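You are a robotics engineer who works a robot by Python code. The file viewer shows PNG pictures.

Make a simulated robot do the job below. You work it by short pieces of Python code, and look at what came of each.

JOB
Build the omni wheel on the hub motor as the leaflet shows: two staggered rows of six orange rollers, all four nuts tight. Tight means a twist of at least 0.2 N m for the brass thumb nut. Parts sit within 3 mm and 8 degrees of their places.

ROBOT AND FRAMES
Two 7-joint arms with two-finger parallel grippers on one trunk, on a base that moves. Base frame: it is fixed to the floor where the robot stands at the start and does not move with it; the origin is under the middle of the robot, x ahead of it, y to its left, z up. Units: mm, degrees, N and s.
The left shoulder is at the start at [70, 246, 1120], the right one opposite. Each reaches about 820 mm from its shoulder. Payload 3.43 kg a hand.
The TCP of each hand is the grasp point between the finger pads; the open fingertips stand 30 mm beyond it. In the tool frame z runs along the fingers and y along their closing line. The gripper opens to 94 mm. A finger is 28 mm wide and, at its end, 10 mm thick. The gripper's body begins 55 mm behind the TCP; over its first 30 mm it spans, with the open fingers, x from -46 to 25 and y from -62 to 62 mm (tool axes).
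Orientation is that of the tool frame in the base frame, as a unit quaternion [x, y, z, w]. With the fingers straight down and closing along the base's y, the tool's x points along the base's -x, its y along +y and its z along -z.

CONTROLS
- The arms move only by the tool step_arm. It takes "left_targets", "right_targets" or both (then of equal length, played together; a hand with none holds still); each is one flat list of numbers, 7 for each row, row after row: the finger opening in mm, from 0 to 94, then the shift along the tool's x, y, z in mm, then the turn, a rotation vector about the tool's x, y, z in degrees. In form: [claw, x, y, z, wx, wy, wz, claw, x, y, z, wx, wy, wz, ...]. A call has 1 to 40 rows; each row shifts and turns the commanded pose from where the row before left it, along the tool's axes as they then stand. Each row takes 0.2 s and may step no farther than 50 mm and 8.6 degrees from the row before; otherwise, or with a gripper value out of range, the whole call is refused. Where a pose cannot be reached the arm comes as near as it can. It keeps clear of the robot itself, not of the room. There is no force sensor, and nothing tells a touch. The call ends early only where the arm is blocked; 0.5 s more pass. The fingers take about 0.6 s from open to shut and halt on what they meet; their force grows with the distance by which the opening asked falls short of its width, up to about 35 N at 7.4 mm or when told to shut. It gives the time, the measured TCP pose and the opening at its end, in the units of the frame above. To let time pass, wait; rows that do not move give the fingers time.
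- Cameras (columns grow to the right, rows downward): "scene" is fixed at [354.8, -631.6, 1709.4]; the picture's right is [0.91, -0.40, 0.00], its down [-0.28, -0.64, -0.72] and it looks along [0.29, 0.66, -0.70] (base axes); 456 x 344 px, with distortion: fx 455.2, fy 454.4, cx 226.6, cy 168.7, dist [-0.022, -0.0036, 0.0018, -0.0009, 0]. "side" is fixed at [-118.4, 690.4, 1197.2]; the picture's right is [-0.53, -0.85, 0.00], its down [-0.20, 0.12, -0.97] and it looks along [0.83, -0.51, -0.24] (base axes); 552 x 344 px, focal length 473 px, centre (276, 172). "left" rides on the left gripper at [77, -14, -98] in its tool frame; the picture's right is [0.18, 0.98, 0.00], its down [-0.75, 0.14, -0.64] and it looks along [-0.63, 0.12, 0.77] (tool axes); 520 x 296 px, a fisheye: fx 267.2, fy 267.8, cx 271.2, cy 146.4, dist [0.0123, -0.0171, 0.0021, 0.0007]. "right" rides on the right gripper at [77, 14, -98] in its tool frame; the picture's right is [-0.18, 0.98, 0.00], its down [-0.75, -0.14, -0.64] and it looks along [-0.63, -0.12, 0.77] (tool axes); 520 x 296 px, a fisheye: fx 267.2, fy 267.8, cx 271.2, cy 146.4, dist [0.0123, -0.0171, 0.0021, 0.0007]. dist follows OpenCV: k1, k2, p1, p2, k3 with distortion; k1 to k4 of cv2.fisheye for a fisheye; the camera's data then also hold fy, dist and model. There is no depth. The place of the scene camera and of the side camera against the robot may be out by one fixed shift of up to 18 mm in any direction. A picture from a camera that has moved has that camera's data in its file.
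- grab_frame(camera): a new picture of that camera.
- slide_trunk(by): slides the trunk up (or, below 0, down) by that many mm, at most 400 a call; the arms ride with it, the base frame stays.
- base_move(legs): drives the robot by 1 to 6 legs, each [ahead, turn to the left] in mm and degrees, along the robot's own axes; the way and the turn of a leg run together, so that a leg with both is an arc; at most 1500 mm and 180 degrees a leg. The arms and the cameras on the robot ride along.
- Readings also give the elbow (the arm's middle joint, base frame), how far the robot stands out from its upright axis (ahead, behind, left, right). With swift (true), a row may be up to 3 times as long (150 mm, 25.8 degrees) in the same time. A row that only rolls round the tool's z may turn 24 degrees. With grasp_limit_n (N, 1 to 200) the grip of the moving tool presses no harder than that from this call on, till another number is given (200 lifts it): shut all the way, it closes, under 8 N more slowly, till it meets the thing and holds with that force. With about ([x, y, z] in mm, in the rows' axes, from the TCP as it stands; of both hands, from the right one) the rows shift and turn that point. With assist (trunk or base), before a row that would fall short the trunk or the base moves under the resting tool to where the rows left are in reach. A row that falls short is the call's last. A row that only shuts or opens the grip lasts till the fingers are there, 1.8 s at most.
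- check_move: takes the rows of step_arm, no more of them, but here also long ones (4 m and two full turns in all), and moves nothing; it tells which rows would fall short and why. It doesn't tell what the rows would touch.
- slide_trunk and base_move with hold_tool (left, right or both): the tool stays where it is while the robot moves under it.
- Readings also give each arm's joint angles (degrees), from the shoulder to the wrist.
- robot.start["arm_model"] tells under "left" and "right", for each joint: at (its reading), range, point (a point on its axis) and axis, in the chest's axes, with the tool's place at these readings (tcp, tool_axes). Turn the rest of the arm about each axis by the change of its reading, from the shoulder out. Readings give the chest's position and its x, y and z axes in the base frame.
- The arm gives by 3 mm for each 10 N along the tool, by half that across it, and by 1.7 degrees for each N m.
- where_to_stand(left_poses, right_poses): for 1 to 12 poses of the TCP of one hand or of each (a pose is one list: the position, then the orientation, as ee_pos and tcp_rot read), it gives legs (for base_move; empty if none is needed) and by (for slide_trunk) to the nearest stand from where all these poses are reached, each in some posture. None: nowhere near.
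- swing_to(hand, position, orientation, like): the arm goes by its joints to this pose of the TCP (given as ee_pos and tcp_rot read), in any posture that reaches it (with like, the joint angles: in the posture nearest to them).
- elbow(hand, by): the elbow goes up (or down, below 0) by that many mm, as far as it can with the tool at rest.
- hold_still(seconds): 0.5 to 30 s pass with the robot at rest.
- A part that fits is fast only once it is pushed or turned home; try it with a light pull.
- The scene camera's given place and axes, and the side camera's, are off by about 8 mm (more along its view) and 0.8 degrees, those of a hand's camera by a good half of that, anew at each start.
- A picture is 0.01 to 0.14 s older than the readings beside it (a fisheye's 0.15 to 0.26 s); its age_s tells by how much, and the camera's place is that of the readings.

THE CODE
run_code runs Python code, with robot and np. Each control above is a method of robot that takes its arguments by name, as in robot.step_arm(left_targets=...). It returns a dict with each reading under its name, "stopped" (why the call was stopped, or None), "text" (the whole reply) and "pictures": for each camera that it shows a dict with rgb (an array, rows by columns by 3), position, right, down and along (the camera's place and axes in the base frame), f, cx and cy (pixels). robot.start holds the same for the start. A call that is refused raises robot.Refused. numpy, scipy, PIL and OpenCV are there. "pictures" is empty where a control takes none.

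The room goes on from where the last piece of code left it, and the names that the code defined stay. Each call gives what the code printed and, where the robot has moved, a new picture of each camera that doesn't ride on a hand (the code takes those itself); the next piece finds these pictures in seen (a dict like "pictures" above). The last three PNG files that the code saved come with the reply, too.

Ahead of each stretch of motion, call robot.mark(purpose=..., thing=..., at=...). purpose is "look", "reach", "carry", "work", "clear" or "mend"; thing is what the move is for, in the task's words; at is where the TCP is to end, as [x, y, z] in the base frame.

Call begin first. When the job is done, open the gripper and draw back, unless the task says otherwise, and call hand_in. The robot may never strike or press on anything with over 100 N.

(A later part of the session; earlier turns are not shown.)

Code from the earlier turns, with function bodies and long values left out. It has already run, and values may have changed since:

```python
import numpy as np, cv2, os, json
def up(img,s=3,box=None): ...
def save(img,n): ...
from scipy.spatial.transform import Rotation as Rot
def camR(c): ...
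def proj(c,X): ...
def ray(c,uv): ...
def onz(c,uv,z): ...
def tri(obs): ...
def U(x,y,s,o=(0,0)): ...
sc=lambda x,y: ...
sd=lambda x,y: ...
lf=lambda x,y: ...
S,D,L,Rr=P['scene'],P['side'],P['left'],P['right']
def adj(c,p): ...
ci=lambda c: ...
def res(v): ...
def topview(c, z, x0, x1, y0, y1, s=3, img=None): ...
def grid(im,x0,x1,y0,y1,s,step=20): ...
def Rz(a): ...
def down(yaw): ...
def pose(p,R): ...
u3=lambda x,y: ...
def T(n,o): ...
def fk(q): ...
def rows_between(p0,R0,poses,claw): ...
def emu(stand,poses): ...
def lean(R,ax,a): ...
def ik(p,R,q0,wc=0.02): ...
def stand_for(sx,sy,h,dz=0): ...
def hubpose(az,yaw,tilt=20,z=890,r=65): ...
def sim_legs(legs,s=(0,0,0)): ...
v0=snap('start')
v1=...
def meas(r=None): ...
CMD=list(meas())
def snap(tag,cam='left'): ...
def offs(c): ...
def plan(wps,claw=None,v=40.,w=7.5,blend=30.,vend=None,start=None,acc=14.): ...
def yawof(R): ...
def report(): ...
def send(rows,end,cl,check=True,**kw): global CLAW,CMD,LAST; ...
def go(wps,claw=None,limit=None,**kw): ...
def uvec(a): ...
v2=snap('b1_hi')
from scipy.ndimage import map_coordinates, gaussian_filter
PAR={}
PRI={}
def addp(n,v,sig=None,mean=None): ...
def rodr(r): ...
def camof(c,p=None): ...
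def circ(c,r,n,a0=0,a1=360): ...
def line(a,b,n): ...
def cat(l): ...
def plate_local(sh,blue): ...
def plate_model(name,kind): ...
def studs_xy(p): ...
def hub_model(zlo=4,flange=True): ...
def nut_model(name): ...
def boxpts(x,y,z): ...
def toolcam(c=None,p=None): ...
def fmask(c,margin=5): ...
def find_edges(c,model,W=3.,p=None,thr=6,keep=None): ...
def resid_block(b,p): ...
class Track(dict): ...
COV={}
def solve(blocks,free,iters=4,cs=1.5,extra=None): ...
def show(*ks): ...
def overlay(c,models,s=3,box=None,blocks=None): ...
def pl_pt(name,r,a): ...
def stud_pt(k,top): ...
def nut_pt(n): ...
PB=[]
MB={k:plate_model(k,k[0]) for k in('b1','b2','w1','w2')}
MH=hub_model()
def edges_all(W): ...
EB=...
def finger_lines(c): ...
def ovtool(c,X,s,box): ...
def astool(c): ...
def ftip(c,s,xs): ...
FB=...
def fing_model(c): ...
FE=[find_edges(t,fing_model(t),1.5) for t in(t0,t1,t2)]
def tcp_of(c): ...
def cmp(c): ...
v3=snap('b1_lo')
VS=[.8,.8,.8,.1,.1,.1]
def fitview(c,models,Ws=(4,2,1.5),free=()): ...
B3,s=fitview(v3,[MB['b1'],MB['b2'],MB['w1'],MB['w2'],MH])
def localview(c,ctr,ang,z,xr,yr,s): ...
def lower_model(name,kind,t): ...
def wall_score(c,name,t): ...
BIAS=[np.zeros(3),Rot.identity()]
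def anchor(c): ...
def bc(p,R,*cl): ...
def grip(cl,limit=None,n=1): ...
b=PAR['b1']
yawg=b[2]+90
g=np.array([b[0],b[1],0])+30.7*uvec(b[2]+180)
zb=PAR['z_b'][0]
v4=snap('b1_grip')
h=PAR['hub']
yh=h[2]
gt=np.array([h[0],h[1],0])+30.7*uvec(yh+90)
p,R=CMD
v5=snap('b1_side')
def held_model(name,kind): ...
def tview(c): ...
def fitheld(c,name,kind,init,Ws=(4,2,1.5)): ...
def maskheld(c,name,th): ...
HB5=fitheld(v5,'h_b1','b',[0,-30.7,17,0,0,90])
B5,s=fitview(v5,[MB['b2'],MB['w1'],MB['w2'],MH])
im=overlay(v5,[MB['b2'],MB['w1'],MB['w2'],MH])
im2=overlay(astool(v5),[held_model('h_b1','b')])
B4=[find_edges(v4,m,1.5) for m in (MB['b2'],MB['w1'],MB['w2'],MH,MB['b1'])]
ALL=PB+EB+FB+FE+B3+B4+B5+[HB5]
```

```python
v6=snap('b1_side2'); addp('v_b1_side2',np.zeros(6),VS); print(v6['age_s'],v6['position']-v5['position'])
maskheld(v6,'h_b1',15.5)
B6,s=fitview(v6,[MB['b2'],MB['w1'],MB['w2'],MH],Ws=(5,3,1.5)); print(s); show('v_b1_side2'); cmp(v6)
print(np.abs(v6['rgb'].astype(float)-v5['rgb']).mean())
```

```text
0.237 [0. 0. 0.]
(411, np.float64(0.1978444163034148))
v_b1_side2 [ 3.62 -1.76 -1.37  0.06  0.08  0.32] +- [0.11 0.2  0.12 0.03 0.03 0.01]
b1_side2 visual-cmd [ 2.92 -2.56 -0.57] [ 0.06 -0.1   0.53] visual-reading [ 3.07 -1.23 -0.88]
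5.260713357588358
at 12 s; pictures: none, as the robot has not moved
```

```python
LAST=robot.hold_still(seconds=0.5); report()
v7=snap('b1_side3'); addp('v_b1_side3',np.zeros(6),VS); print(v7['age_s'],v7['position']-v5['position'])
maskheld(v7,'h_b1',15.5)
B7,s=fitview(v7,[MB['b2'],MB['w1'],MB['w2'],MH],Ws=(5,3,1.5)); print(s); show('v_b1_side3'); cmp(v7)
def fkw(rd):
    p,R,_=fk(rd['left_joint angles']); A=np.array(rd['chest axes']).T
    return A@p+rd['chest position'],Rot.from_matrix(A)*R
for c in (v0,v1,v2,v3,v4,v5,v7):
    p,R=fkw(c['rd']); pv,Rv=tcp_of(c); print(c['tag'],'vis-fk',(pv-p).round(1),(Rv*R.inv()).as_rotvec(degrees=True).round(2),c['rd']['chest position'],c['rd']['chest axes'][0],c['rd']['robot x, y, heading'])
```

```text
t 12.8 tcp [655.7 206.7 949.5] err [ 0.2 -1.3  0.1] rot err [ 0.04 -0.26  0.41] yaw 15.1 open 37.9 q [169.9, 15.6, -45.5, 123.8, 5.8, -43.7, 8.0] chest z 1120.4 stopped None
0.214 [ 0.4  0.  -0.2]
(408, np.float64(0.19833189885788186))
v_b1_side3 [-0.82  0.99  0.2   0.03 -0.08 -0.1 ] +- [0.11 0.2  0.12 0.03 0.03 0.02]
b1_side3 visual-cmd [-0.66 -0.32  0.97] [ 0.06 -0.24  0.12] visual-reading [-0.91  1.01  0.85]
start vis-fk [-2.6  0.9  0.6] [0.01 0.1  0.01] [2.2, -0.0, 1120.3] [1.0, 0.0, -0.0001] [-1.0, 1.2, -0.0]
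afterbase vis-fk [ 0.3 -0.5 -1.4] [-0.04 -0.03 -0.17] [165.4, -121.6, 1120.4] [0.9071, -0.4208, 0.0006] [165.0, -124.9, -24.6]
b1_hi vis-fk [-0.6  1.4  0.7] [-0.12 -0.05 -0.11] [165.6, -122.8, 1119.1] [0.9071, -0.4208, -0.0003] [165.0, -124.9, -24.6]
b1_lo vis-fk [ 0.2 -0.7  0.1] [-0.07  0.15 -0.13] [165.5, -121.3, 1120.6] [0.9072, -0.4208, 0.0001] [165.0, -124.9, -24.6]
b1_grip vis-fk [-1.1  0.3 -0.5] [-0.2   0.04 -0.21] [165.5, -121.3, 1120.6] [0.9072, -0.4208, 0.0] [165.0, -124.9, -24.6]
b1_side vis-fk [ 3.8 -2.6 -1.9] [0.04 0.09 0.24] [165.8, -121.2, 1120.4] [0.9071, -0.4208, -0.0002] [165.0, -124.9, -24.6]
b1_side3 vis-fk [-0.6 -0.2 -0.4] [-0.02 -0.05 -0.08] [165.9, -121.2, 1120.4] [0.9072, -0.4208, -0.0003] [165.0, -124.9, -24.6]
at 13 s; pictures: scene, side
```

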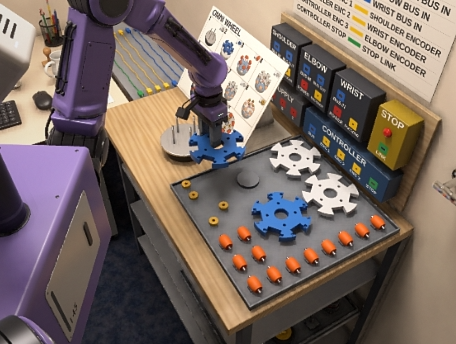

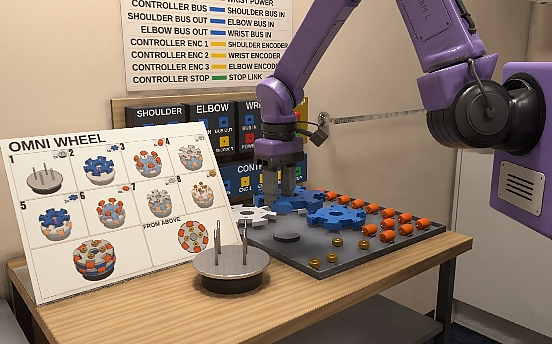

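```python
for t in('b1_hi','b1_lo','b1_grip','b1_side','afterbase'): PRI['v_'+t]=(np.zeros(6),np.array([2.5,2.5,2.5,.25,.25,.25]))
HB7=fitheld(v7,'h_b1','b',PAR['h_b1'])
ALL=PB+EB+FB+FE+B3+B4+B5+B7+[HB7]
print(solve(ALL,list(PAR),4)); show('he','hub','sh_hub','h_b1','z_b','z_w'); cmp(v7)
def go(wps,claw=None,limit=None,settle=2,**kw):
    rows,end,cl=plan(wps,claw,**kw); rows+=[[cl,0,0,0,0,0,0]]*settle; send(rows,end,cl,**({'grasp_limit_n':limit} if limit else {}))
def heldM(q): return rodr([q[3],q[4],0])@rodr([0,0,q[5]])@np.diag([-1,1,-1.])
def tool_for(name,ctr,ang):
    q=PAR[name]; R=Rot.from_matrix(rodr([0,0,ang])@heldM(q).T); return np.array(ctr,float)-R.apply(q[:3]),R
def held_world(c,name):
    p,R=tcp_of(c); q=PAR[name]; M=R.as_matrix()@heldM(q); return p+R.apply(q[:3]),np.degrees(np.arctan2(M[1,0],M[0,0])),M[:,2]
print(held_world(v7,'h_b1'))
anchor(v7); h=PAR['hub']
pt,Rt=tool_for('h_b1',[h[0],h[1],h[3]+67+15.5+6],h[2]-90); print(pt,yawof(Rt))
go([bc(pt,Rt)],v=35,vend=8)
v8=snap('b1_over'); addp('v_b1_over',np.zeros(6),VS); maskheld(v8,'h_b1',15.5)
save(overlay(v8,[MB['b2'],MB['w1'],MB['w2'],MH]),'a.png'); save(up(seen['side']['rgb'],8,(180,180,300,300)),'b.png')
```

```text
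held (91, np.float64(0.3478762622305907))
h_b1 [ -0.04 -30.94  17.33   0.06   0.12  90.08] +- [0.05 0.04 0.09 0.1  0.11 0.07]
(4000, np.float64(0.20712151949819252))
he [ 0.52  0.05  1.5  -0.51  0.16 -0.11] +- [0.37 0.47 0.58 0.07 0.08 0.06]
hub [621.17 331.57  14.45 841.54] +- [0.72 0.78 0.11 1.1 ]
sh_hub [70.74 35.9   2.81 66.76] +- [0.23 0.12 0.02 0.39]
h_b1 [  0.27 -30.87  16.9    0.04   0.06  90.06] +- [0.32 0.09 0.67 0.12 0.14 0.1 ]
z_b [832.14] +- [1.11]
z_w [827.31] +- [1.14]
b1_side3 visual-cmd [-0.25 -1.35  0.7 ] [ 0.03 -0.2   0.14] visual-reading [-0.5  -0.02  0.59]
(array([662.96559708, 176.78268646, 933.22830689]), np.float64(-75.27179464109398), array([-0.00804604, -0.00006974,  0.99996763]))
[613.68237851 361.5022479  946.95890549] 14.51568782875611
t 14.6 tcp [614.7 363.8 946.7] err [0.8 1.  0.4] rot err [-0.03 -0.15 -0.12] yaw 14.3 open 37.9 q [163.9, 23.0, -69.7, 110.9, 24.0, -49.6, -27.1] chest z 1121.0 stopped None
at 15 s; pictures: scene, side, a.png, b.png
```

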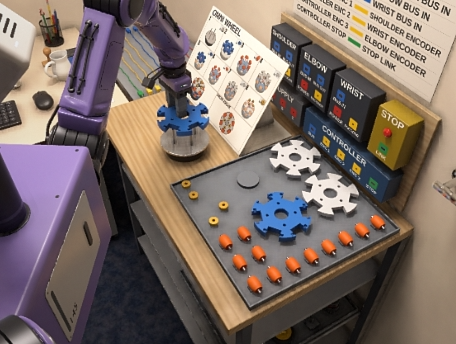

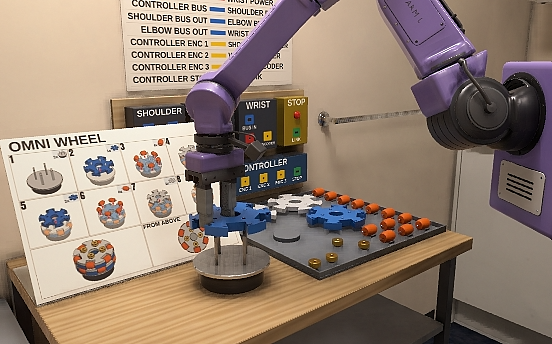

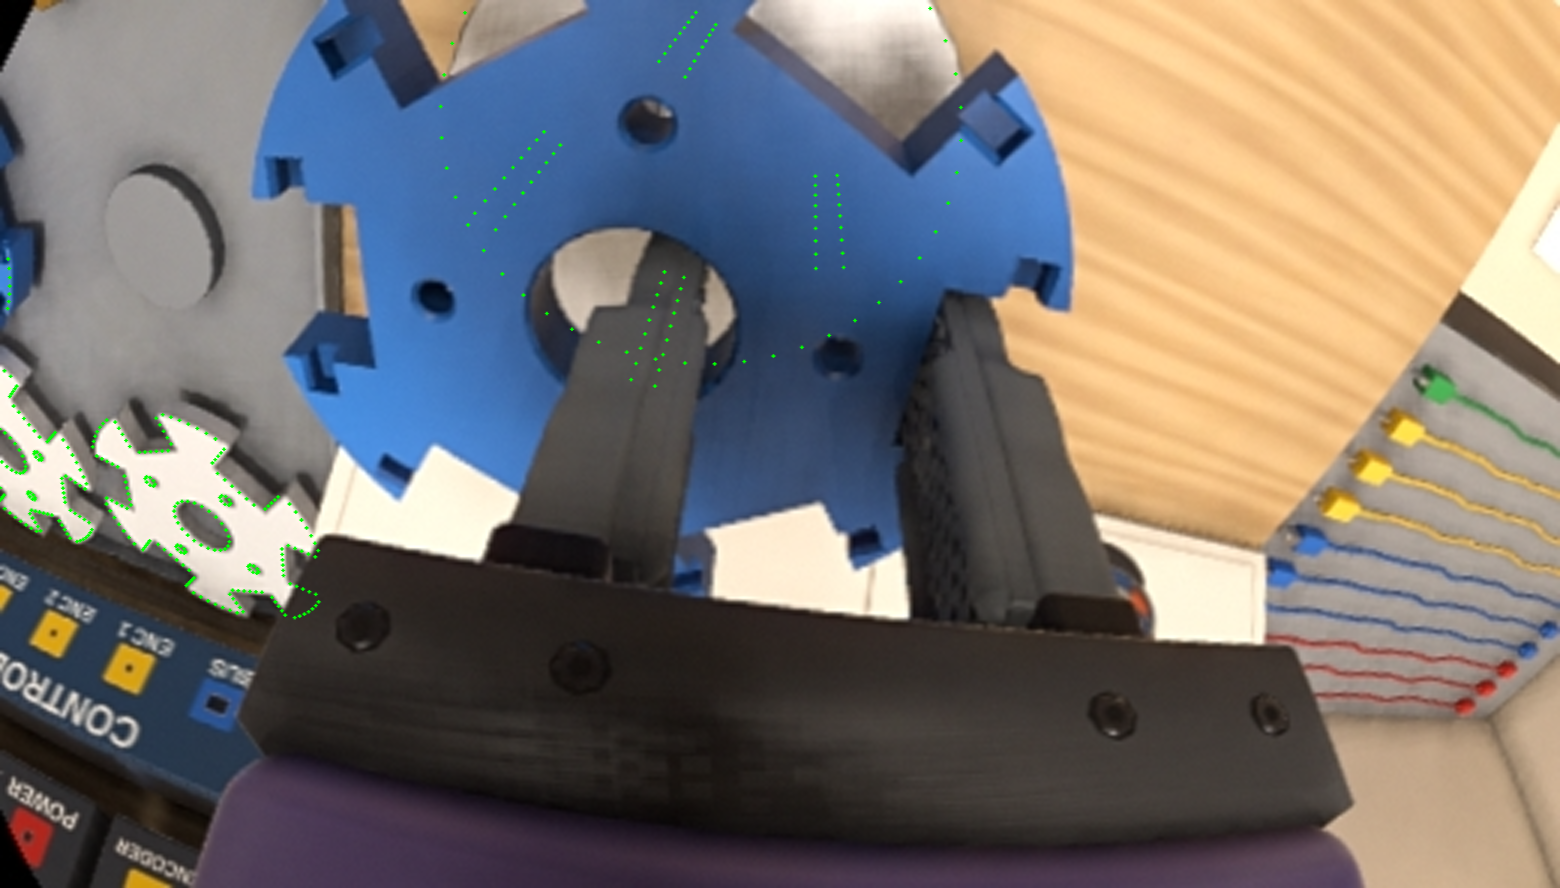

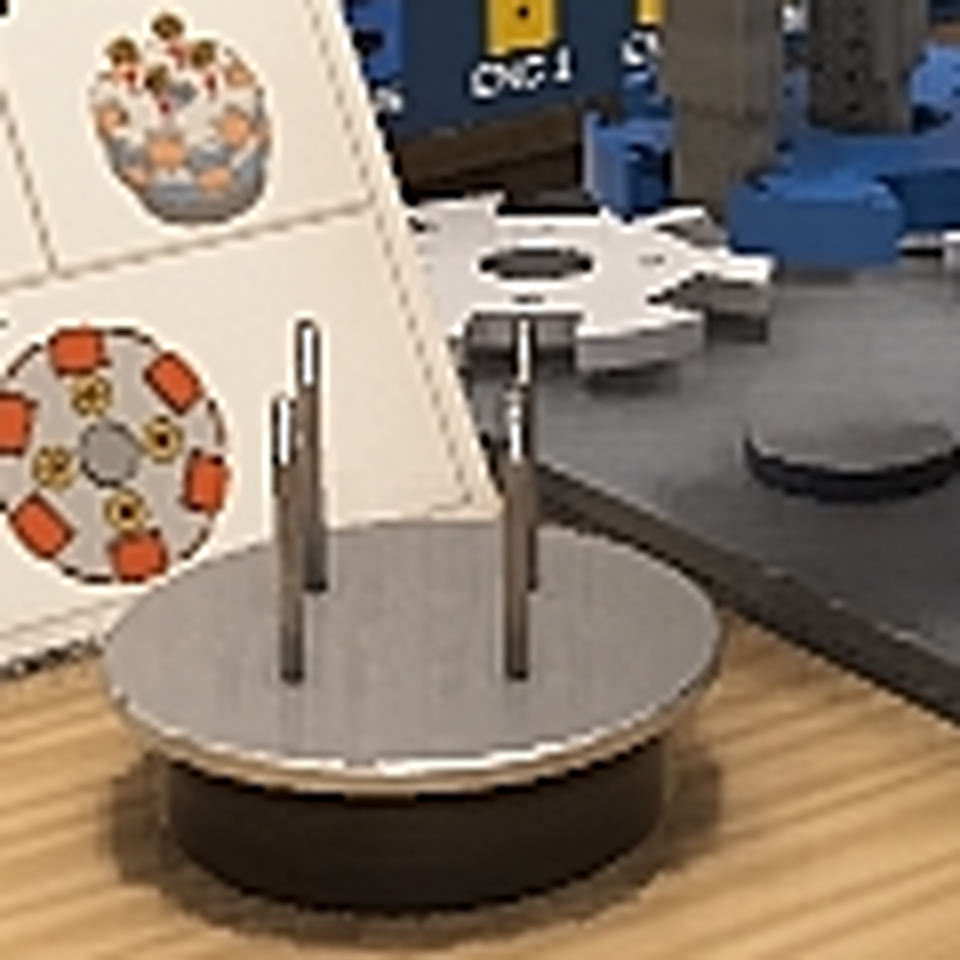

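```python
from matplotlib.path import Path as _P
```

```text
Traceback (most recent call last):
  File "code23", line 2, in <module>
    from matplotlib.path import Path as _P
ModuleNotFoundError: No module named 'matplotlib'
at 15 s; pictures: none, as the robot has not moved
```

```python
PL={}
def addplane(n,o,e1,e2,inside,sig):
    e1=np.array(e1,float); e1/=np.linalg.norm(e1); e2=np.array(e2,float); e2-=e1*(e1@e2); e2/=np.linalg.norm(e2)
    PL[n]=dict(o=np.array(o,float),e1=e1,e2=e2,n=np.cross(e1,e2),inside=inside); addp('pl_'+n,[0,0,0],sig)
def onplane(cam,d,n,p):
    P_=PL[n]; q=p['pl_'+n]; N=P_['n']+np.radians(q[1])*P_['e1']+np.radians(q[2])*P_['e2']
    t=((P_['o']-cam['position'])@N+q[0])/(d@N); return cam['position']+d*t[...,None]
tu,tv=uvec(7.6),uvec(97.6)
addplane('table',[620,330,803],tu,tv,lambda a,b:(a>-160)&(a<95)&(b>-125)&(b<290)&(np.hypot(a,b)>80),[4,.001,.001])
addplane('leaf',[725,445,808],[57,-412,0],[150,20,257],lambda a,b:(np.abs(a)<212)&(b>-2)&(b<295),[6,1,1])
addplane('ctrl',[975,50,890],-tv,[0,0,1],lambda a,b:(np.abs(a)<150)&(np.abs(b)<36),[10,1,.01])
def hp(c):
    if 'hp' not in c:
        g=np.log(gaussian_filter(c['rgb'].astype(float),(.7,.7,0))+12); c['hp']=np.stack([g.mean(2),.7*(g[...,0]-g[...,2])],-1)
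    return c['hp']
def hubmask(c,top=None):
    m=np.zeros(c['rgb'].shape[:2],np.uint8); cam=camof(c); h=PAR['hub']
    X=np.r_[circ([h[0],h[1],803],66,24)[0],circ([h[0],h[1],h[3]],80,24)[0],circ([h[0],h[1],h[3]+68],42,24)[0]]
    if top: X=np.r_[X,circ([h[0],h[1],h[3]+top],80,24)[0]]
    X=X[(X-cam['position'])@cam['along']>0]
    if len(X)>3: cv2.fillConvexPoly(m,cv2.convexHull(proj(cam,X).round().astype(np.int32)),1)
    return m
def patches(a,b,n,r=8,step=10,srch=3,ncc=.8):
    ca,cb=camof(a),camof(b); Hh,Ww=a['rgb'].shape[:2]
    ma=a['mask']|hubmask(a,a.get('top')); mb=b['mask']|hubmask(b,b.get('top'))
    gx,gy=np.meshgrid(np.arange(-r,r+1),np.arange(-r,r+1)); g=np.stack([gx.ravel(),gy.ravel()],1)
    Bm=np.c_[np.ones(len(g)),g]; Pj=np.eye(len(g))-Bm@np.linalg.pinv(Bm)
    A,B=hp(a),hp(b); out=[]
    smp=lambda uv:(Pj@np.stack([map_coordinates(B[...,k],[uv[:,1],uv[:,0]],order=1) for k in range(2)],-1)).ravel()
    for y in range(r+1,Hh-r-1,step):
        for x in range(r+1,Ww-r-1,step):
            if ma[y-r:y+r+1,x-r:x+r+1].any(): continue
            X=onplane(ca,ray(ca,[[x,y]]),n,PAR)[0]; l=X-PL[n]['o']
            if not PL[n]['inside'](l@PL[n]['e1'],l@PL[n]['e2']) or (X-ca['position'])@ca['along']<0: continue
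            X=onplane(ca,ray(ca,g+[x,y]),n,PAR); l=X-PL[n]['o']
            if PL[n]['inside'](l@PL[n]['e1'],l@PL[n]['e2']).mean()<.9: continue
            uv=proj(cb,X); ii=uv.round().astype(int)
            if ii.min()<4 or ii[:,0].max()>Ww-5 or ii[:,1].max()>Hh-5 or mb[ii[:,1],ii[:,0]].any(): continue
            t=(Pj@A[y-r:y+r+1,x-r:x+r+1].reshape(-1,2)).ravel(); tn=np.linalg.norm(t)
            if tn/np.sqrt(len(g))<.008: continue
            t=t/tn; d=np.zeros(2)
            f=lambda d:(lambda s:s/np.linalg.norm(s))(smp(uv+d))
            for it in range(8):
                s=f(d); J=np.stack([f(d+[.5,0])-f(d-[.5,0]),f(d+[0,.5])-f(d-[0,.5])],1); Hs=J.T@J
                d=d+np.clip(np.linalg.solve(Hs+.01*np.eye(2),J.T@(t-s)),-1,1)
            cc=t@f(d)
            if cc<ncc or np.abs(d).max()>srch: continue
            w,V=np.linalg.eigh(Hs); w=np.maximum(w-.15*w[1]*(1-cc)*5-.05*w[1],1e-9); sig=np.sqrt(.3**2+2*(1-cc)/(20*w))
            out.append(([x,y],uv[len(g)//2]+d,(V/sig).T))
    if not out: return []
    ua=np.array([o[0] for o in out],float); ub=np.array([o[1] for o in out]); Lm=np.array([o[2] for o in out])
    dl=ray(dict(ca,right=[1,0,0],down=[0,1,0],along=[0,0,1]),ua)
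    def res(p):
        c1,c2=camof(a,p),camof(b,p); e=np.einsum('nij,nj->ni',Lm,proj(c2,onplane(c1,dl@camR(c1),n,p))-ub).ravel()
        return e/np.sqrt(np.sqrt(1+(e/1.5)**2))
    return [dict(res=res,ua=ua,ub=ub,nm=(a['tag'],b['tag'],n))]
B8,s=fitview(v8,[MB['b2'],MB['w1'],MB['w2'],MH],Ws=(3,1.5)); print(s); cmp(v8)
for rep in range(2):
    PT=[]
    for a,b in[(v7,v0),(v7,v2),(v2,v0),(v3,v0),(v8,v0),(v8,v7),(v8,v2),(v7,v1),(v8,v1)]:
        for n in PL: PT+=patches(a,b,n,srch=5 if rep==0 else 2)
    print([(b['nm'],len(b['ua'])) for b in PT])
    print(solve(ALL+B8+PT,list(PAR),3)); show('pl_table','pl_leaf','pl_ctrl','hub','he','sh_hub'); cmp(v8)
    print(held_world(v8,'h_b1'),[b['res'](PAR).std().round(2) for b in PT])
save(up(v8['rgb'],14,(130,10,300,135)),'a.png')
```

```text
(212, np.float64(0.1550716202351297))
b1_over visual-cmd [-0.2  -1.94  0.75] [-0.01 -0.2  -0.13] visual-reading [-0.96 -2.89  0.31]
[(('b1_side3', 'start', 'table'), 41), (('b1_side3', 'b1_hi', 'table'), 7), (('b1_side3', 'b1_hi', 'leaf'), 10), (('b1_side3', 'b1_hi', 'ctrl'), 7), (('b1_hi', 'start', 'table'), 28), (('b1_lo', 'start', 'table'), 37), (('b1_over', 'start', 'table'), 163), (('b1_over', 'start', 'leaf'), 1), (('b1_over', 'b1_side3', 'table'), 60), (('b1_over', 'b1_side3', 'leaf'), 2), (('b1_over', 'b1_hi', 'table'), 11), (('b1_over', 'b1_hi', 'leaf'), 1), (('b1_over', 'afterbase', 'ctrl'), 5)]
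(4212, np.float64(0.2055071930823889))
pl_table [-1.86 -0.    0.  ] +- [1.03 0.   0.  ]
pl_leaf [-3.18 -0.42 -0.17] +- [1.52 0.55 0.92]
pl_ctrl [ 2.21  0.13 -0.  ] +- [1.4  0.48 0.01]
hub [621.12 332.16  14.45 841.34] +- [0.62 0.63 0.1  0.95]
he [ 0.58  0.14  1.37 -0.48  0.13 -0.13] +- [0.36 0.47 0.58 0.06 0.07 0.06]
sh_hub [70.85 35.95  2.81 66.97] +- [0.2  0.11 0.02 0.37]
b1_over visual-cmd [-0.1  -1.34  0.41] [-0.02 -0.22 -0.12] visual-reading [-0.87 -2.29 -0.03]
(array([621.33487104, 331.52161957, 929.62763078]), np.float64(-75.81660137977835), array([-0.00021427,  0.00137038,  0.99999904])) [np.float64(0.15), np.float64(1.03), np.float64(0.33), np.float64(0.21), np.float64(0.8), np.float64(1.1), np.float64(0.14), np.float64(0.36), np.float64(0.13), np.float64(0.16), np.float64(0.13), np.float64(0.37), np.float64(0.31)]
[(('b1_side3', 'start', 'table'), 39), (('b1_side3', 'b1_hi', 'table'), 5), (('b1_side3', 'b1_hi', 'leaf'), 7), (('b1_side3', 'b1_hi', 'ctrl'), 7), (('b1_hi', 'start', 'table'), 24), (('b1_lo', 'start', 'table'), 26), (('b1_over', 'start', 'table'), 162), (('b1_over', 'start', 'leaf'), 1), (('b1_over', 'b1_side3', 'table'), 58), (('b1_over', 'b1_hi', 'table'), 12), (('b1_over', 'afterbase', 'ctrl'), 5)]
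(4212, np.float64(0.20347472293138905))
pl_table [-2.33 -0.    0.  ] +- [1.04 0.   0.  ]
pl_leaf [-3.21 -0.16  0.01] +- [1.56 0.68 0.94]
pl_ctrl [ 1.91 -0.   -0.  ] +- [1.37 0.44 0.01]
hub [621.19 332.23  14.45 841.34] +- [0.62 0.63 0.1  0.95]
he [ 0.56  0.15  1.37 -0.48  0.14 -0.12] +- [0.36 0.47 0.58 0.06 0.07 0.06]
sh_hub [70.85 35.96  2.81 66.91] +- [0.2  0.11 0.02 0.37]
b1_over visual-cmd [-0.08 -1.3   0.4 ] [-0.03 -0.22 -0.13] visual-reading [-0.85 -2.25 -0.04]
(array([621.31241366, 331.55617172, 929.67607224]), np.float64(-75.81893915519964), array([-0.00015528,  0.00138456,  0.99999903])) [np.float64(0.14), np.float64(0.7), np.float64(0.27), np.float64(0.23), np.float64(0.69), np.float64(0.49), np.float64(0.14), np.float64(0.39), np.float64(0.12), np.float64(0.08), np.float64(0.15)]
at 15 s; pictures: none, as the robot has not moved
```

```python
ALL=ALL+B8+PT
def localize(c,models,refs,Ws=(3,1.5)):
    if 'v_'+c['tag'] not in PAR: addp('v_'+c['tag'],np.zeros(6),VS)
    if 'mask' not in c: c['mask']=fmask(c)
    B,s=fitview(c,models,Ws) if models else ([],None); T_=[]
    for rep in range(2 if refs else 0):
        T_=[x for r_ in refs for n in PL for x in patches(c,r_,n,srch=4 if rep==0 else 2)]
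        s=solve(B+T_,['v_'+c['tag']],3)
    print('loc',s,sum(len(b['ua']) for b in T_),COV['v_'+c['tag']].round(2)); cmp(c); return B+T_
anchor(v8); h=PAR['hub']; top=h[3]+67
p1,R1_=tool_for('h_b1',[h[0],h[1],top+15.5+2.5],h[2]-90); p2,_=tool_for('h_b1',[h[0],h[1],top+15.5-6],h[2]-90)
go([bc(p1,R1_),bc(p2,R1_)],v=2.5,blend=.5)
v9=snap('b1_in'); fitheld(v9,'h_tmp','b',PAR['h_b1']); maskheld(v9,'h_tmp',15.5)
localize(v9,[MB['w1'],MB['w2'],MH],[v8,v0]); print(held_world(v9,'h_tmp'))
save(up(v9['rgb'],3),'a.png')
```

```text
t 16.1 tcp [613.  362.5 935.5] err [-0.7 -1.   1. ] rot err [ 0.01 -0.15  0.06] yaw 14.7 open 37.9 q [157.4, 22.2, -70.3, 111.3, 34.1, -49.2, -34.6] chest z 1120.5 stopped None
held (86, np.float64(0.3076703707866911))
h_tmp [  0.17 -30.99  17.04  -0.04   0.11  90.05] +- [0.05 0.04 0.09 0.1  0.11 0.07]
loc (189, np.float64(0.17851762824055475)) 342 [0.2  0.22 0.18 0.04 0.05 0.02]
b1_in visual-cmd [-0.75 -0.75  1.54] [-0.01 -0.3   0.04] visual-reading [-0.08  0.22  0.51]
(array([620.65238466, 332.72560322, 918.93047384]), np.float64(-75.36383493315158), array([-0.00031898, -0.00191397,  0.99999812]))
at 16 s; pictures: scene, side, a.png
```

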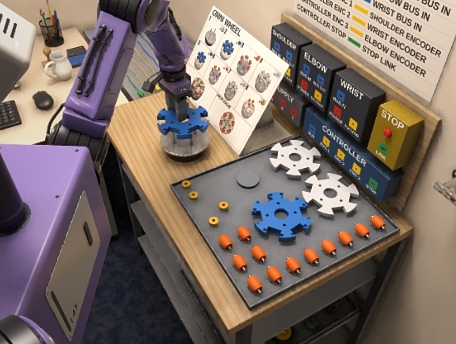

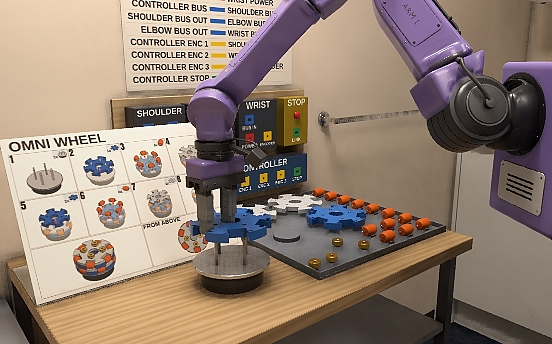

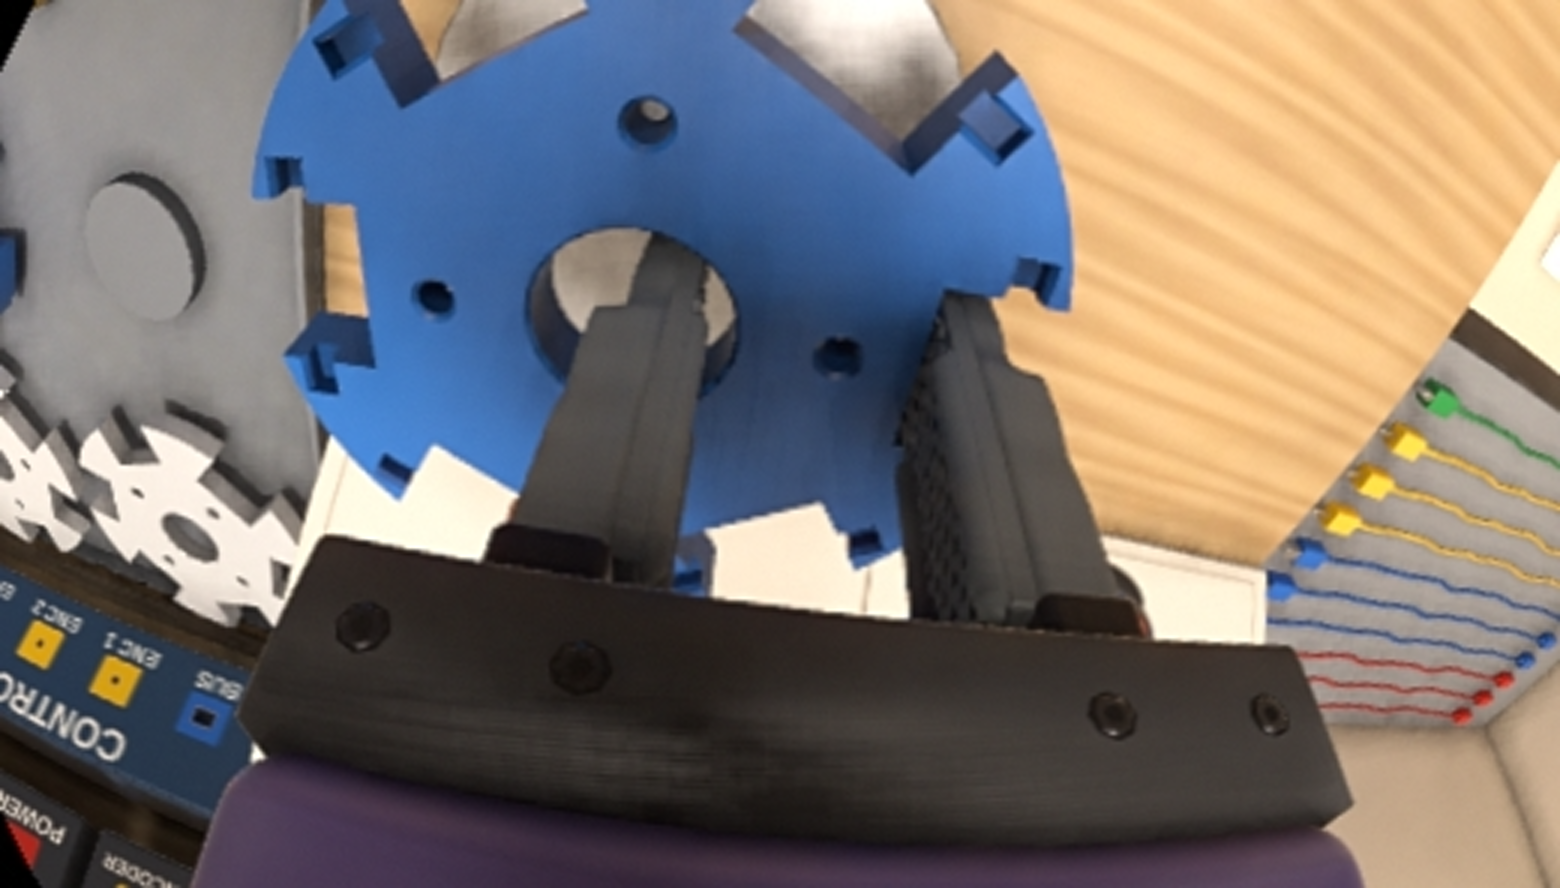

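```python
anchor(v9)
p1,R1_=tool_for('h_b1',[h[0],h[1],h[3]+15.5+.3],h[2]-90)
go([bc(p1,R1_)],v=9,acc=4,vend=2)
v10=snap('b1_down'); fitheld(v10,'h_tmp','b',PAR['h_b1']); maskheld(v10,'h_tmp',15.5)
localize(v10,[MB['w1']],[v9,v0]); print(held_world(v10,'h_tmp'))
save(up(v10['rgb'],3),'a.png')
```

```text
t 18.4 tcp [613.2 363.9 873.9] err [-1.1  1.   1.3] rot err [-0.07 -0.35  0.34] yaw 14.8 open 37.9 q [154.1, 31.0, -66.2, 109.9, 32.8, -39.8, -38.3] chest z 1120.9 stopped None
held (75, np.float64(0.20781647980112308))
h_tmp [  0.09 -30.94  16.87   0.1    0.07  90.15] +- [0.06 0.05 0.09 0.11 0.11 0.08]
loc (130, np.float64(0.22102770933627938)) 425 [0.13 0.18 0.15 0.03 0.04 0.02]
b1_down visual-cmd [-1.28 -0.53  2.55] [-0.13 -0.46  0.3 ] visual-reading [-0.14 -1.51  1.28]
(array([620.92831724, 332.4355338 , 858.36527236]), np.float64(-75.37394094693336), array([-0.00310762,  0.00271081,  0.9999915 ]))
at 18 s; pictures: scene, side, a.png
```

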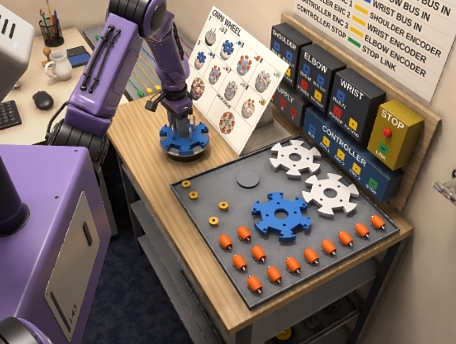

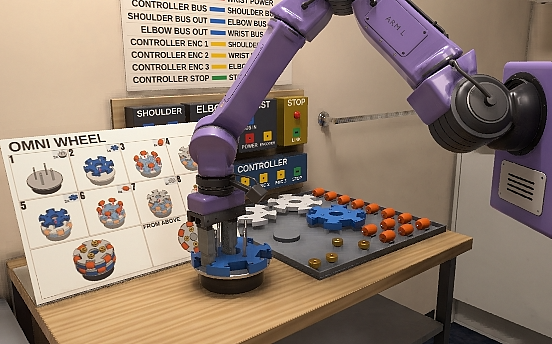

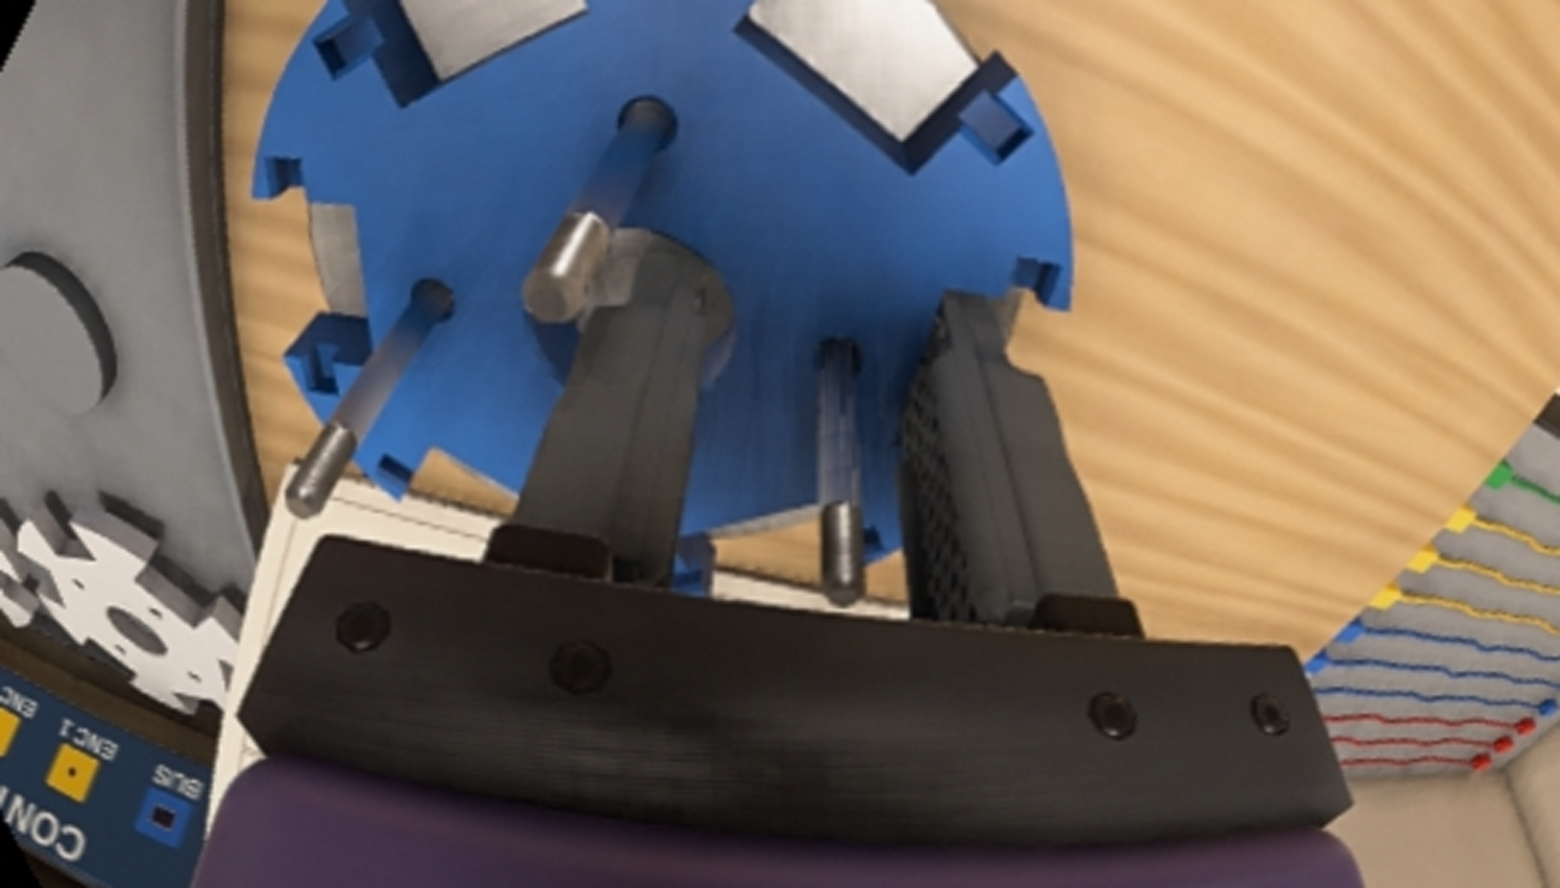

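```python
from scipy import ndimage as ndi
def orange(c):
    im=c['rgb'].astype(float); R_,G_,B_=im[...,0],im[...,1],im[...,2]
    return (R_>90)&(R_-G_>.36*R_)&(R_-B_>.6*R_)&(G_>.18*R_)
Sc=camof(S); m=orange(S); m[:190]=0; lab,n=ndi.label(m); RP=[]
for i in range(1,n+1):
    yy,xx=np.nonzero(lab==i)
    if len(yy)>80: RP.append(onz(Sc,[xx.mean(),yy.mean()],820)[0])
RP=np.array(sorted(RP,key=lambda p:(round((p@tu-560)/50),-p[1]))); print(RP.round(1), (RP@tu).round(1),(RP@tv).round(1))
addp('sh_r',[13,10.5,15,2,24],[2,2,2,.5,3]); addp('z_r',[820.],4)
for i,p in enumerate(RP): addp('r%d'%i,[p[0],p[1],97.6])
def roller_edges(ctr,ax,sh,cam,axle=True,n=9):
    r0,r1,hl,ra,al=sh; ctr=np.array(ctr,float); l=[]
    d=cam['position']-ctr; da=d@ax; dp=d-da*ax; Dn=np.linalg.norm(dp); e1=dp/Dn; e2=np.cross(ax,e1)
    s=np.linspace(-.85,.85,n)*hl; r=r0-(r0-r1)*(s/hl)**2; dr=-2*(r0-r1)*s/hl**2
    cs=np.clip((r+dr*(da-s))/Dn,-1,1); sn=np.sqrt(1-cs**2)
    for sg in(-1,1):
        rad=cs[:,None]*e1+sg*sn[:,None]*e2; l.append((ctr+s[:,None]*ax+r[:,None]*rad,ax+dr[:,None]*rad))
    for e in(-1,1):
        a=np.radians([-62,-45,-28,28,45,62.]); near=(e*da>hl)
        if near: a=a+np.pi
        rad=np.cos(a)[:,None]*e1+np.sin(a)[:,None]*e2; l.append((ctr+e*hl*ax+r1*rad,np.cross(ax,rad)))
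    X,T_=cat(l); return X,T_/np.linalg.norm(T_,axis=1,keepdims=True)
def roller_model(name):
    def f(p,cam):
        q=p[name]; return roller_edges([q[0],q[1],p['z_r'][0]],uvec(q[2]),p['sh_r'],cam)
    return f
MR=[roller_model('r%d'%i) for i in range(12)]
for W in(3,2,1.5):
    RB=[find_edges(c,m,W,thr=15) for c in(S,v0,v1,v2) for m in MR]; RB=[b for b in RB if len(b['idx'])>12]
    print(solve(RB,['r%d'%i for i in range(12)]+['sh_r','z_r'],3))
show('sh_r','z_r',*['r%d'%i for i in range(12)])
def axle_pts(name): q=PAR[name]; return np.array([q[0],q[1],PAR['z_r'][0]])+np.array([[-1],[1]])*PAR['sh_r'][4]*uvec(q[2])
AX=[axle_pts('r%d'%i) for i in range(12)]
save(overlay(v1,MR+AX,9,(190,0,320,170)),'a.png'); save(overlay(v0,MR+AX,9,(0,20,130,190)),'b.png')
```

```text
[[ 612.8 -173.6  820. ]
 [ 596.9  -41.   820. ]
 [ 605.  -107.9  820. ]
 [ 648.4  -35.6  820. ]
 [ 656.3 -102.2  820. ]
 [ 664.4 -167.4  820. ]
 [ 716.  -161.4  820. ]
 [ 767.5 -155.4  820. ]
 [ 819.5 -149.3  820. ]
 [ 870.9 -142.8  820. ]
 [ 922.3 -136.9  820. ]
 [ 974.3 -130.6  820. ]] [584.5 586.3 585.4 638.  637.  636.5 688.3 740.3 792.6 844.3 896.1 948.4] [-253.1 -119.6 -186.9 -121.1 -188.1 -253.8 -254.7 -255.5 -256.4 -256.8 -257.7 -258.3]
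(900, np.float64(0.3442166454342592))
(875, np.float64(0.330314982404119))
(887, np.float64(0.31673503300904826))
sh_r [12.83 10.67 15.11  2.   24.  ] +- [0.05 0.09 0.09 0.5  3.  ]
z_r [818.87] +- [0.1]
r0 [ 614.01 -173.79   98.23] +- [0.16 0.29 1.26]
r1 [598.14 -42.6   96.86] +- [0.14 0.25 1.16]
r2 [ 606.13 -108.78   97.16] +- [0.15 0.28 1.18]
r3 [649.7  -36.38  97.05] +- [0.16 0.25 1.3 ]
r4 [ 657.42 -102.61   98.63] +- [0.16 0.26 1.22]
r5 [ 665.42 -168.04   98.  ] +- [0.16 0.28 1.33]
r6 [ 716.88 -162.     98.48] +- [0.17 0.27 1.37]
r7 [ 768.7  -156.68   96.21] +- [0.11 0.16 0.94]
r8 [ 820.26 -150.4    95.9 ] +- [0.11 0.16 0.85]
r9 [ 871.78 -143.85   96.13] +- [0.14 0.16 0.99]
r10 [ 922.95 -137.67   96.24] +- [0.15 0.16 1.1 ]
r11 [ 974.73 -131.6    95.64] +- [0.18 0.17 1.26]
at 18 s; pictures: a.png, b.png
```

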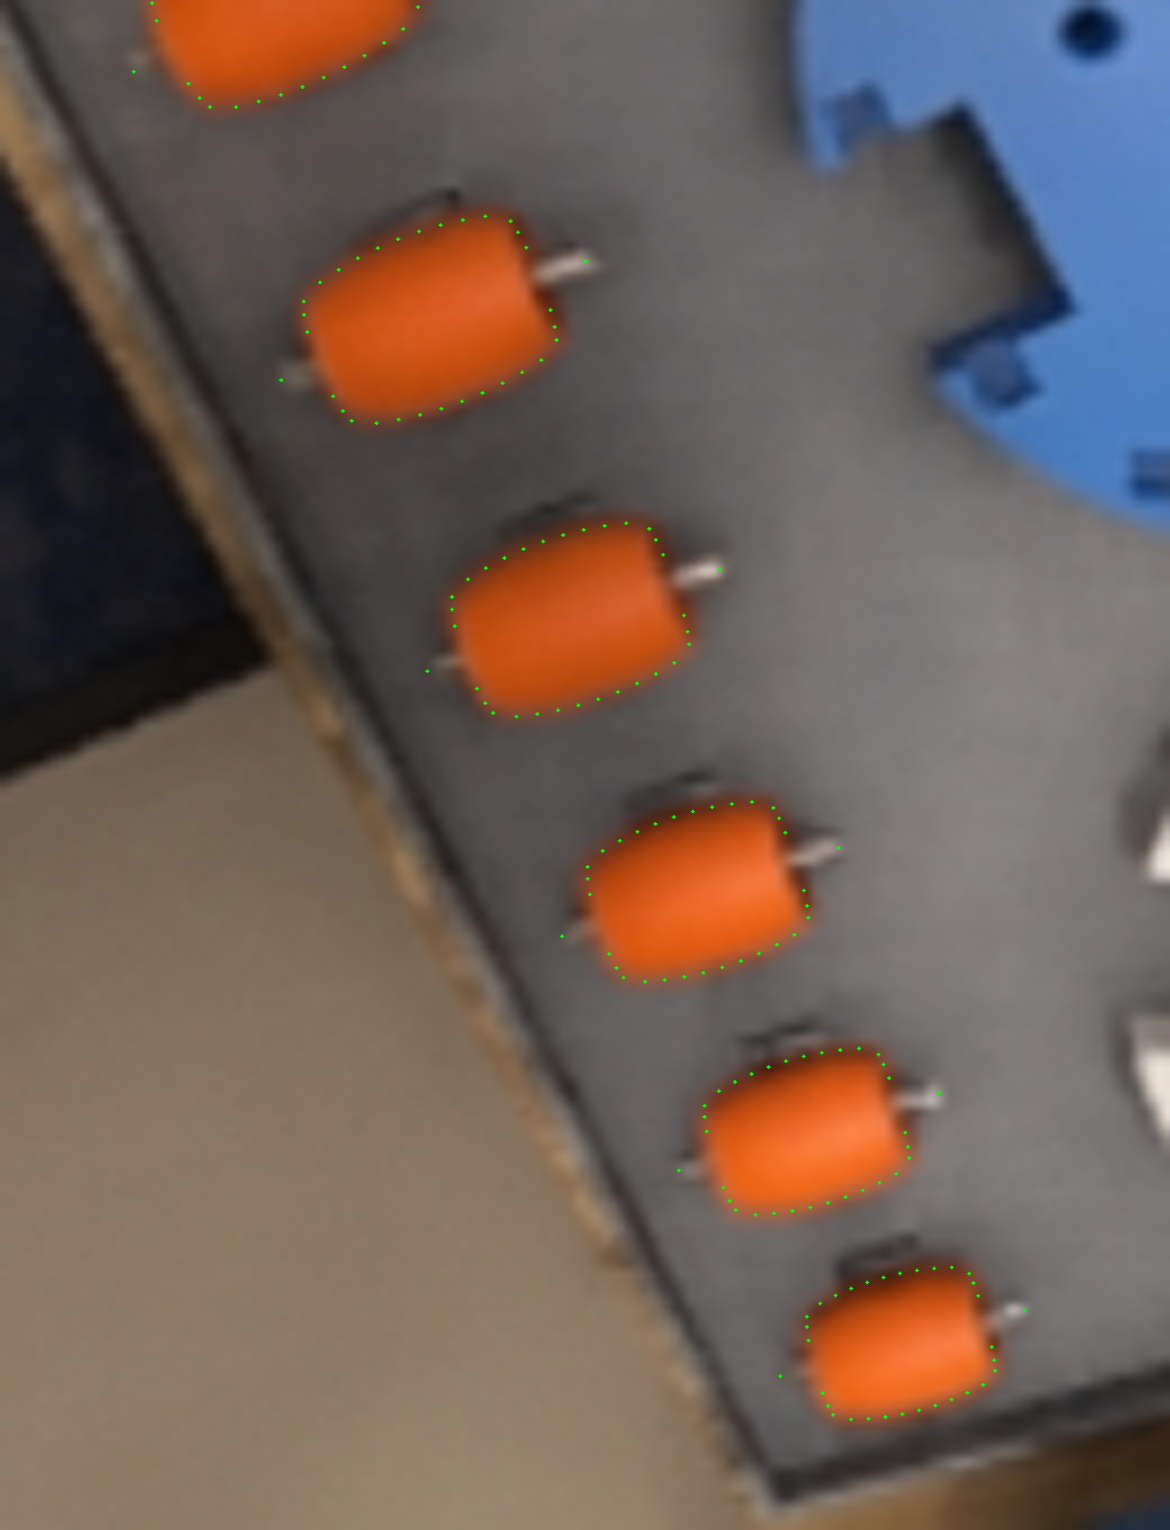

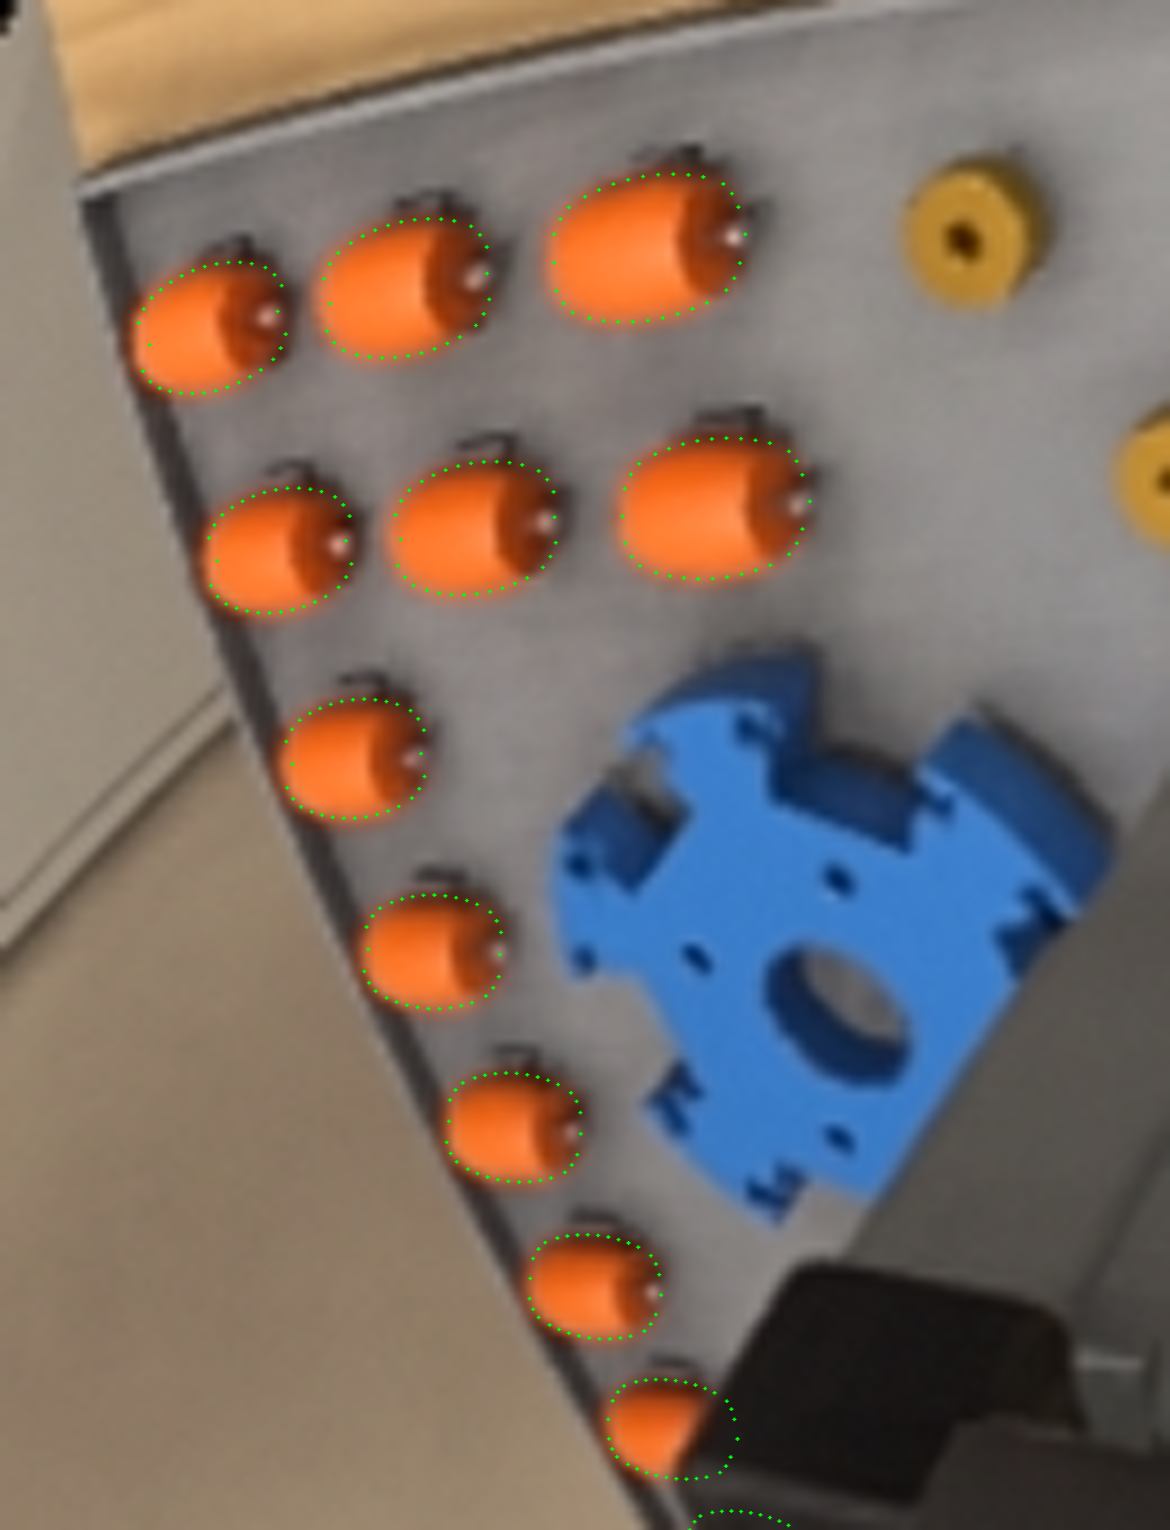

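```python
for i in range(12): PAR['r%d'%i][2]=97.
PAR['z_r'][0]=818.9
robot.mark(purpose='clear',thing='first blue plate',at=list(CMD[0]+[0,0,75]))
p,R=CMD
go([(p-[0,0,.8],R)],settle=0,v=5); grip(49)
BIAS[0]=np.array([-.5,-.5,.8]); BIAS[1]=Rot.identity()
DG=5.
def rpick(i,dz): 
    q=PAR['r%d'%i]; return np.array([q[0],q[1],PAR['z_r'][0]+30-DG+dz]),down(q[2]-180)
pr,Rr_=rpick(1,30)
robot.mark(purpose='reach',thing='roller 1',at=list(rpick(1,0)[0]))
go([(p+[0,0,20],R,49),(p+[0,0,90],R,49),([640,170,945],down(-30),42),bc(pr+[0,0,35],Rr_,36),bc(pr,Rr_,36)],v=45,vend=6,blend=20)
va=snap('r1_pre'); addp('v_r1_pre',np.zeros(6),VS)
Ba,s=fitview(va,MR[:7],Ws=(4,2,1.5)); print(s); cmp(va)
save(overlay(va,MR[:7]+AX[:7]),'a.png')
```

```text
t 18.7 tcp [613.3 364.  874. ] err [-1.   1.1  2.2] rot err [-0.07 -0.35  0.34] yaw 14.8 open 37.9 q [154.1, 31.0, -66.2, 109.9, 32.8, -39.8, -38.2] chest z 1120.9 stopped None
t 19.8 tcp [614.8 361.2 871.8] err [ 0.5 -1.7 -0. ] rot err [0.   0.   0.46] yaw 14.9 open 49.1 q [153.5, 31.1, -65.8, 109.9, 32.7, -39.5, -38.0] chest z 1120.7 stopped None
t 24.0 tcp [598.1 -43.6 873.9] err [-0.5 -1.5  0.8] rot err [ 0.09 -0.08  0.13] yaw -82.9 open 36.4 q [154.6, -6.0, -3.0, 135.4, 25.4, -23.4, -70.6] chest z 1120.7 stopped None
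(79, np.float64(0.37549632059081534))
r1_pre visual-cmd [-0.42 -2.21 -0.21] [-0.09 -0.08  0.03] visual-reading [ 0.11 -0.71 -1.01]
at 24 s; pictures: scene, side, a.png
```

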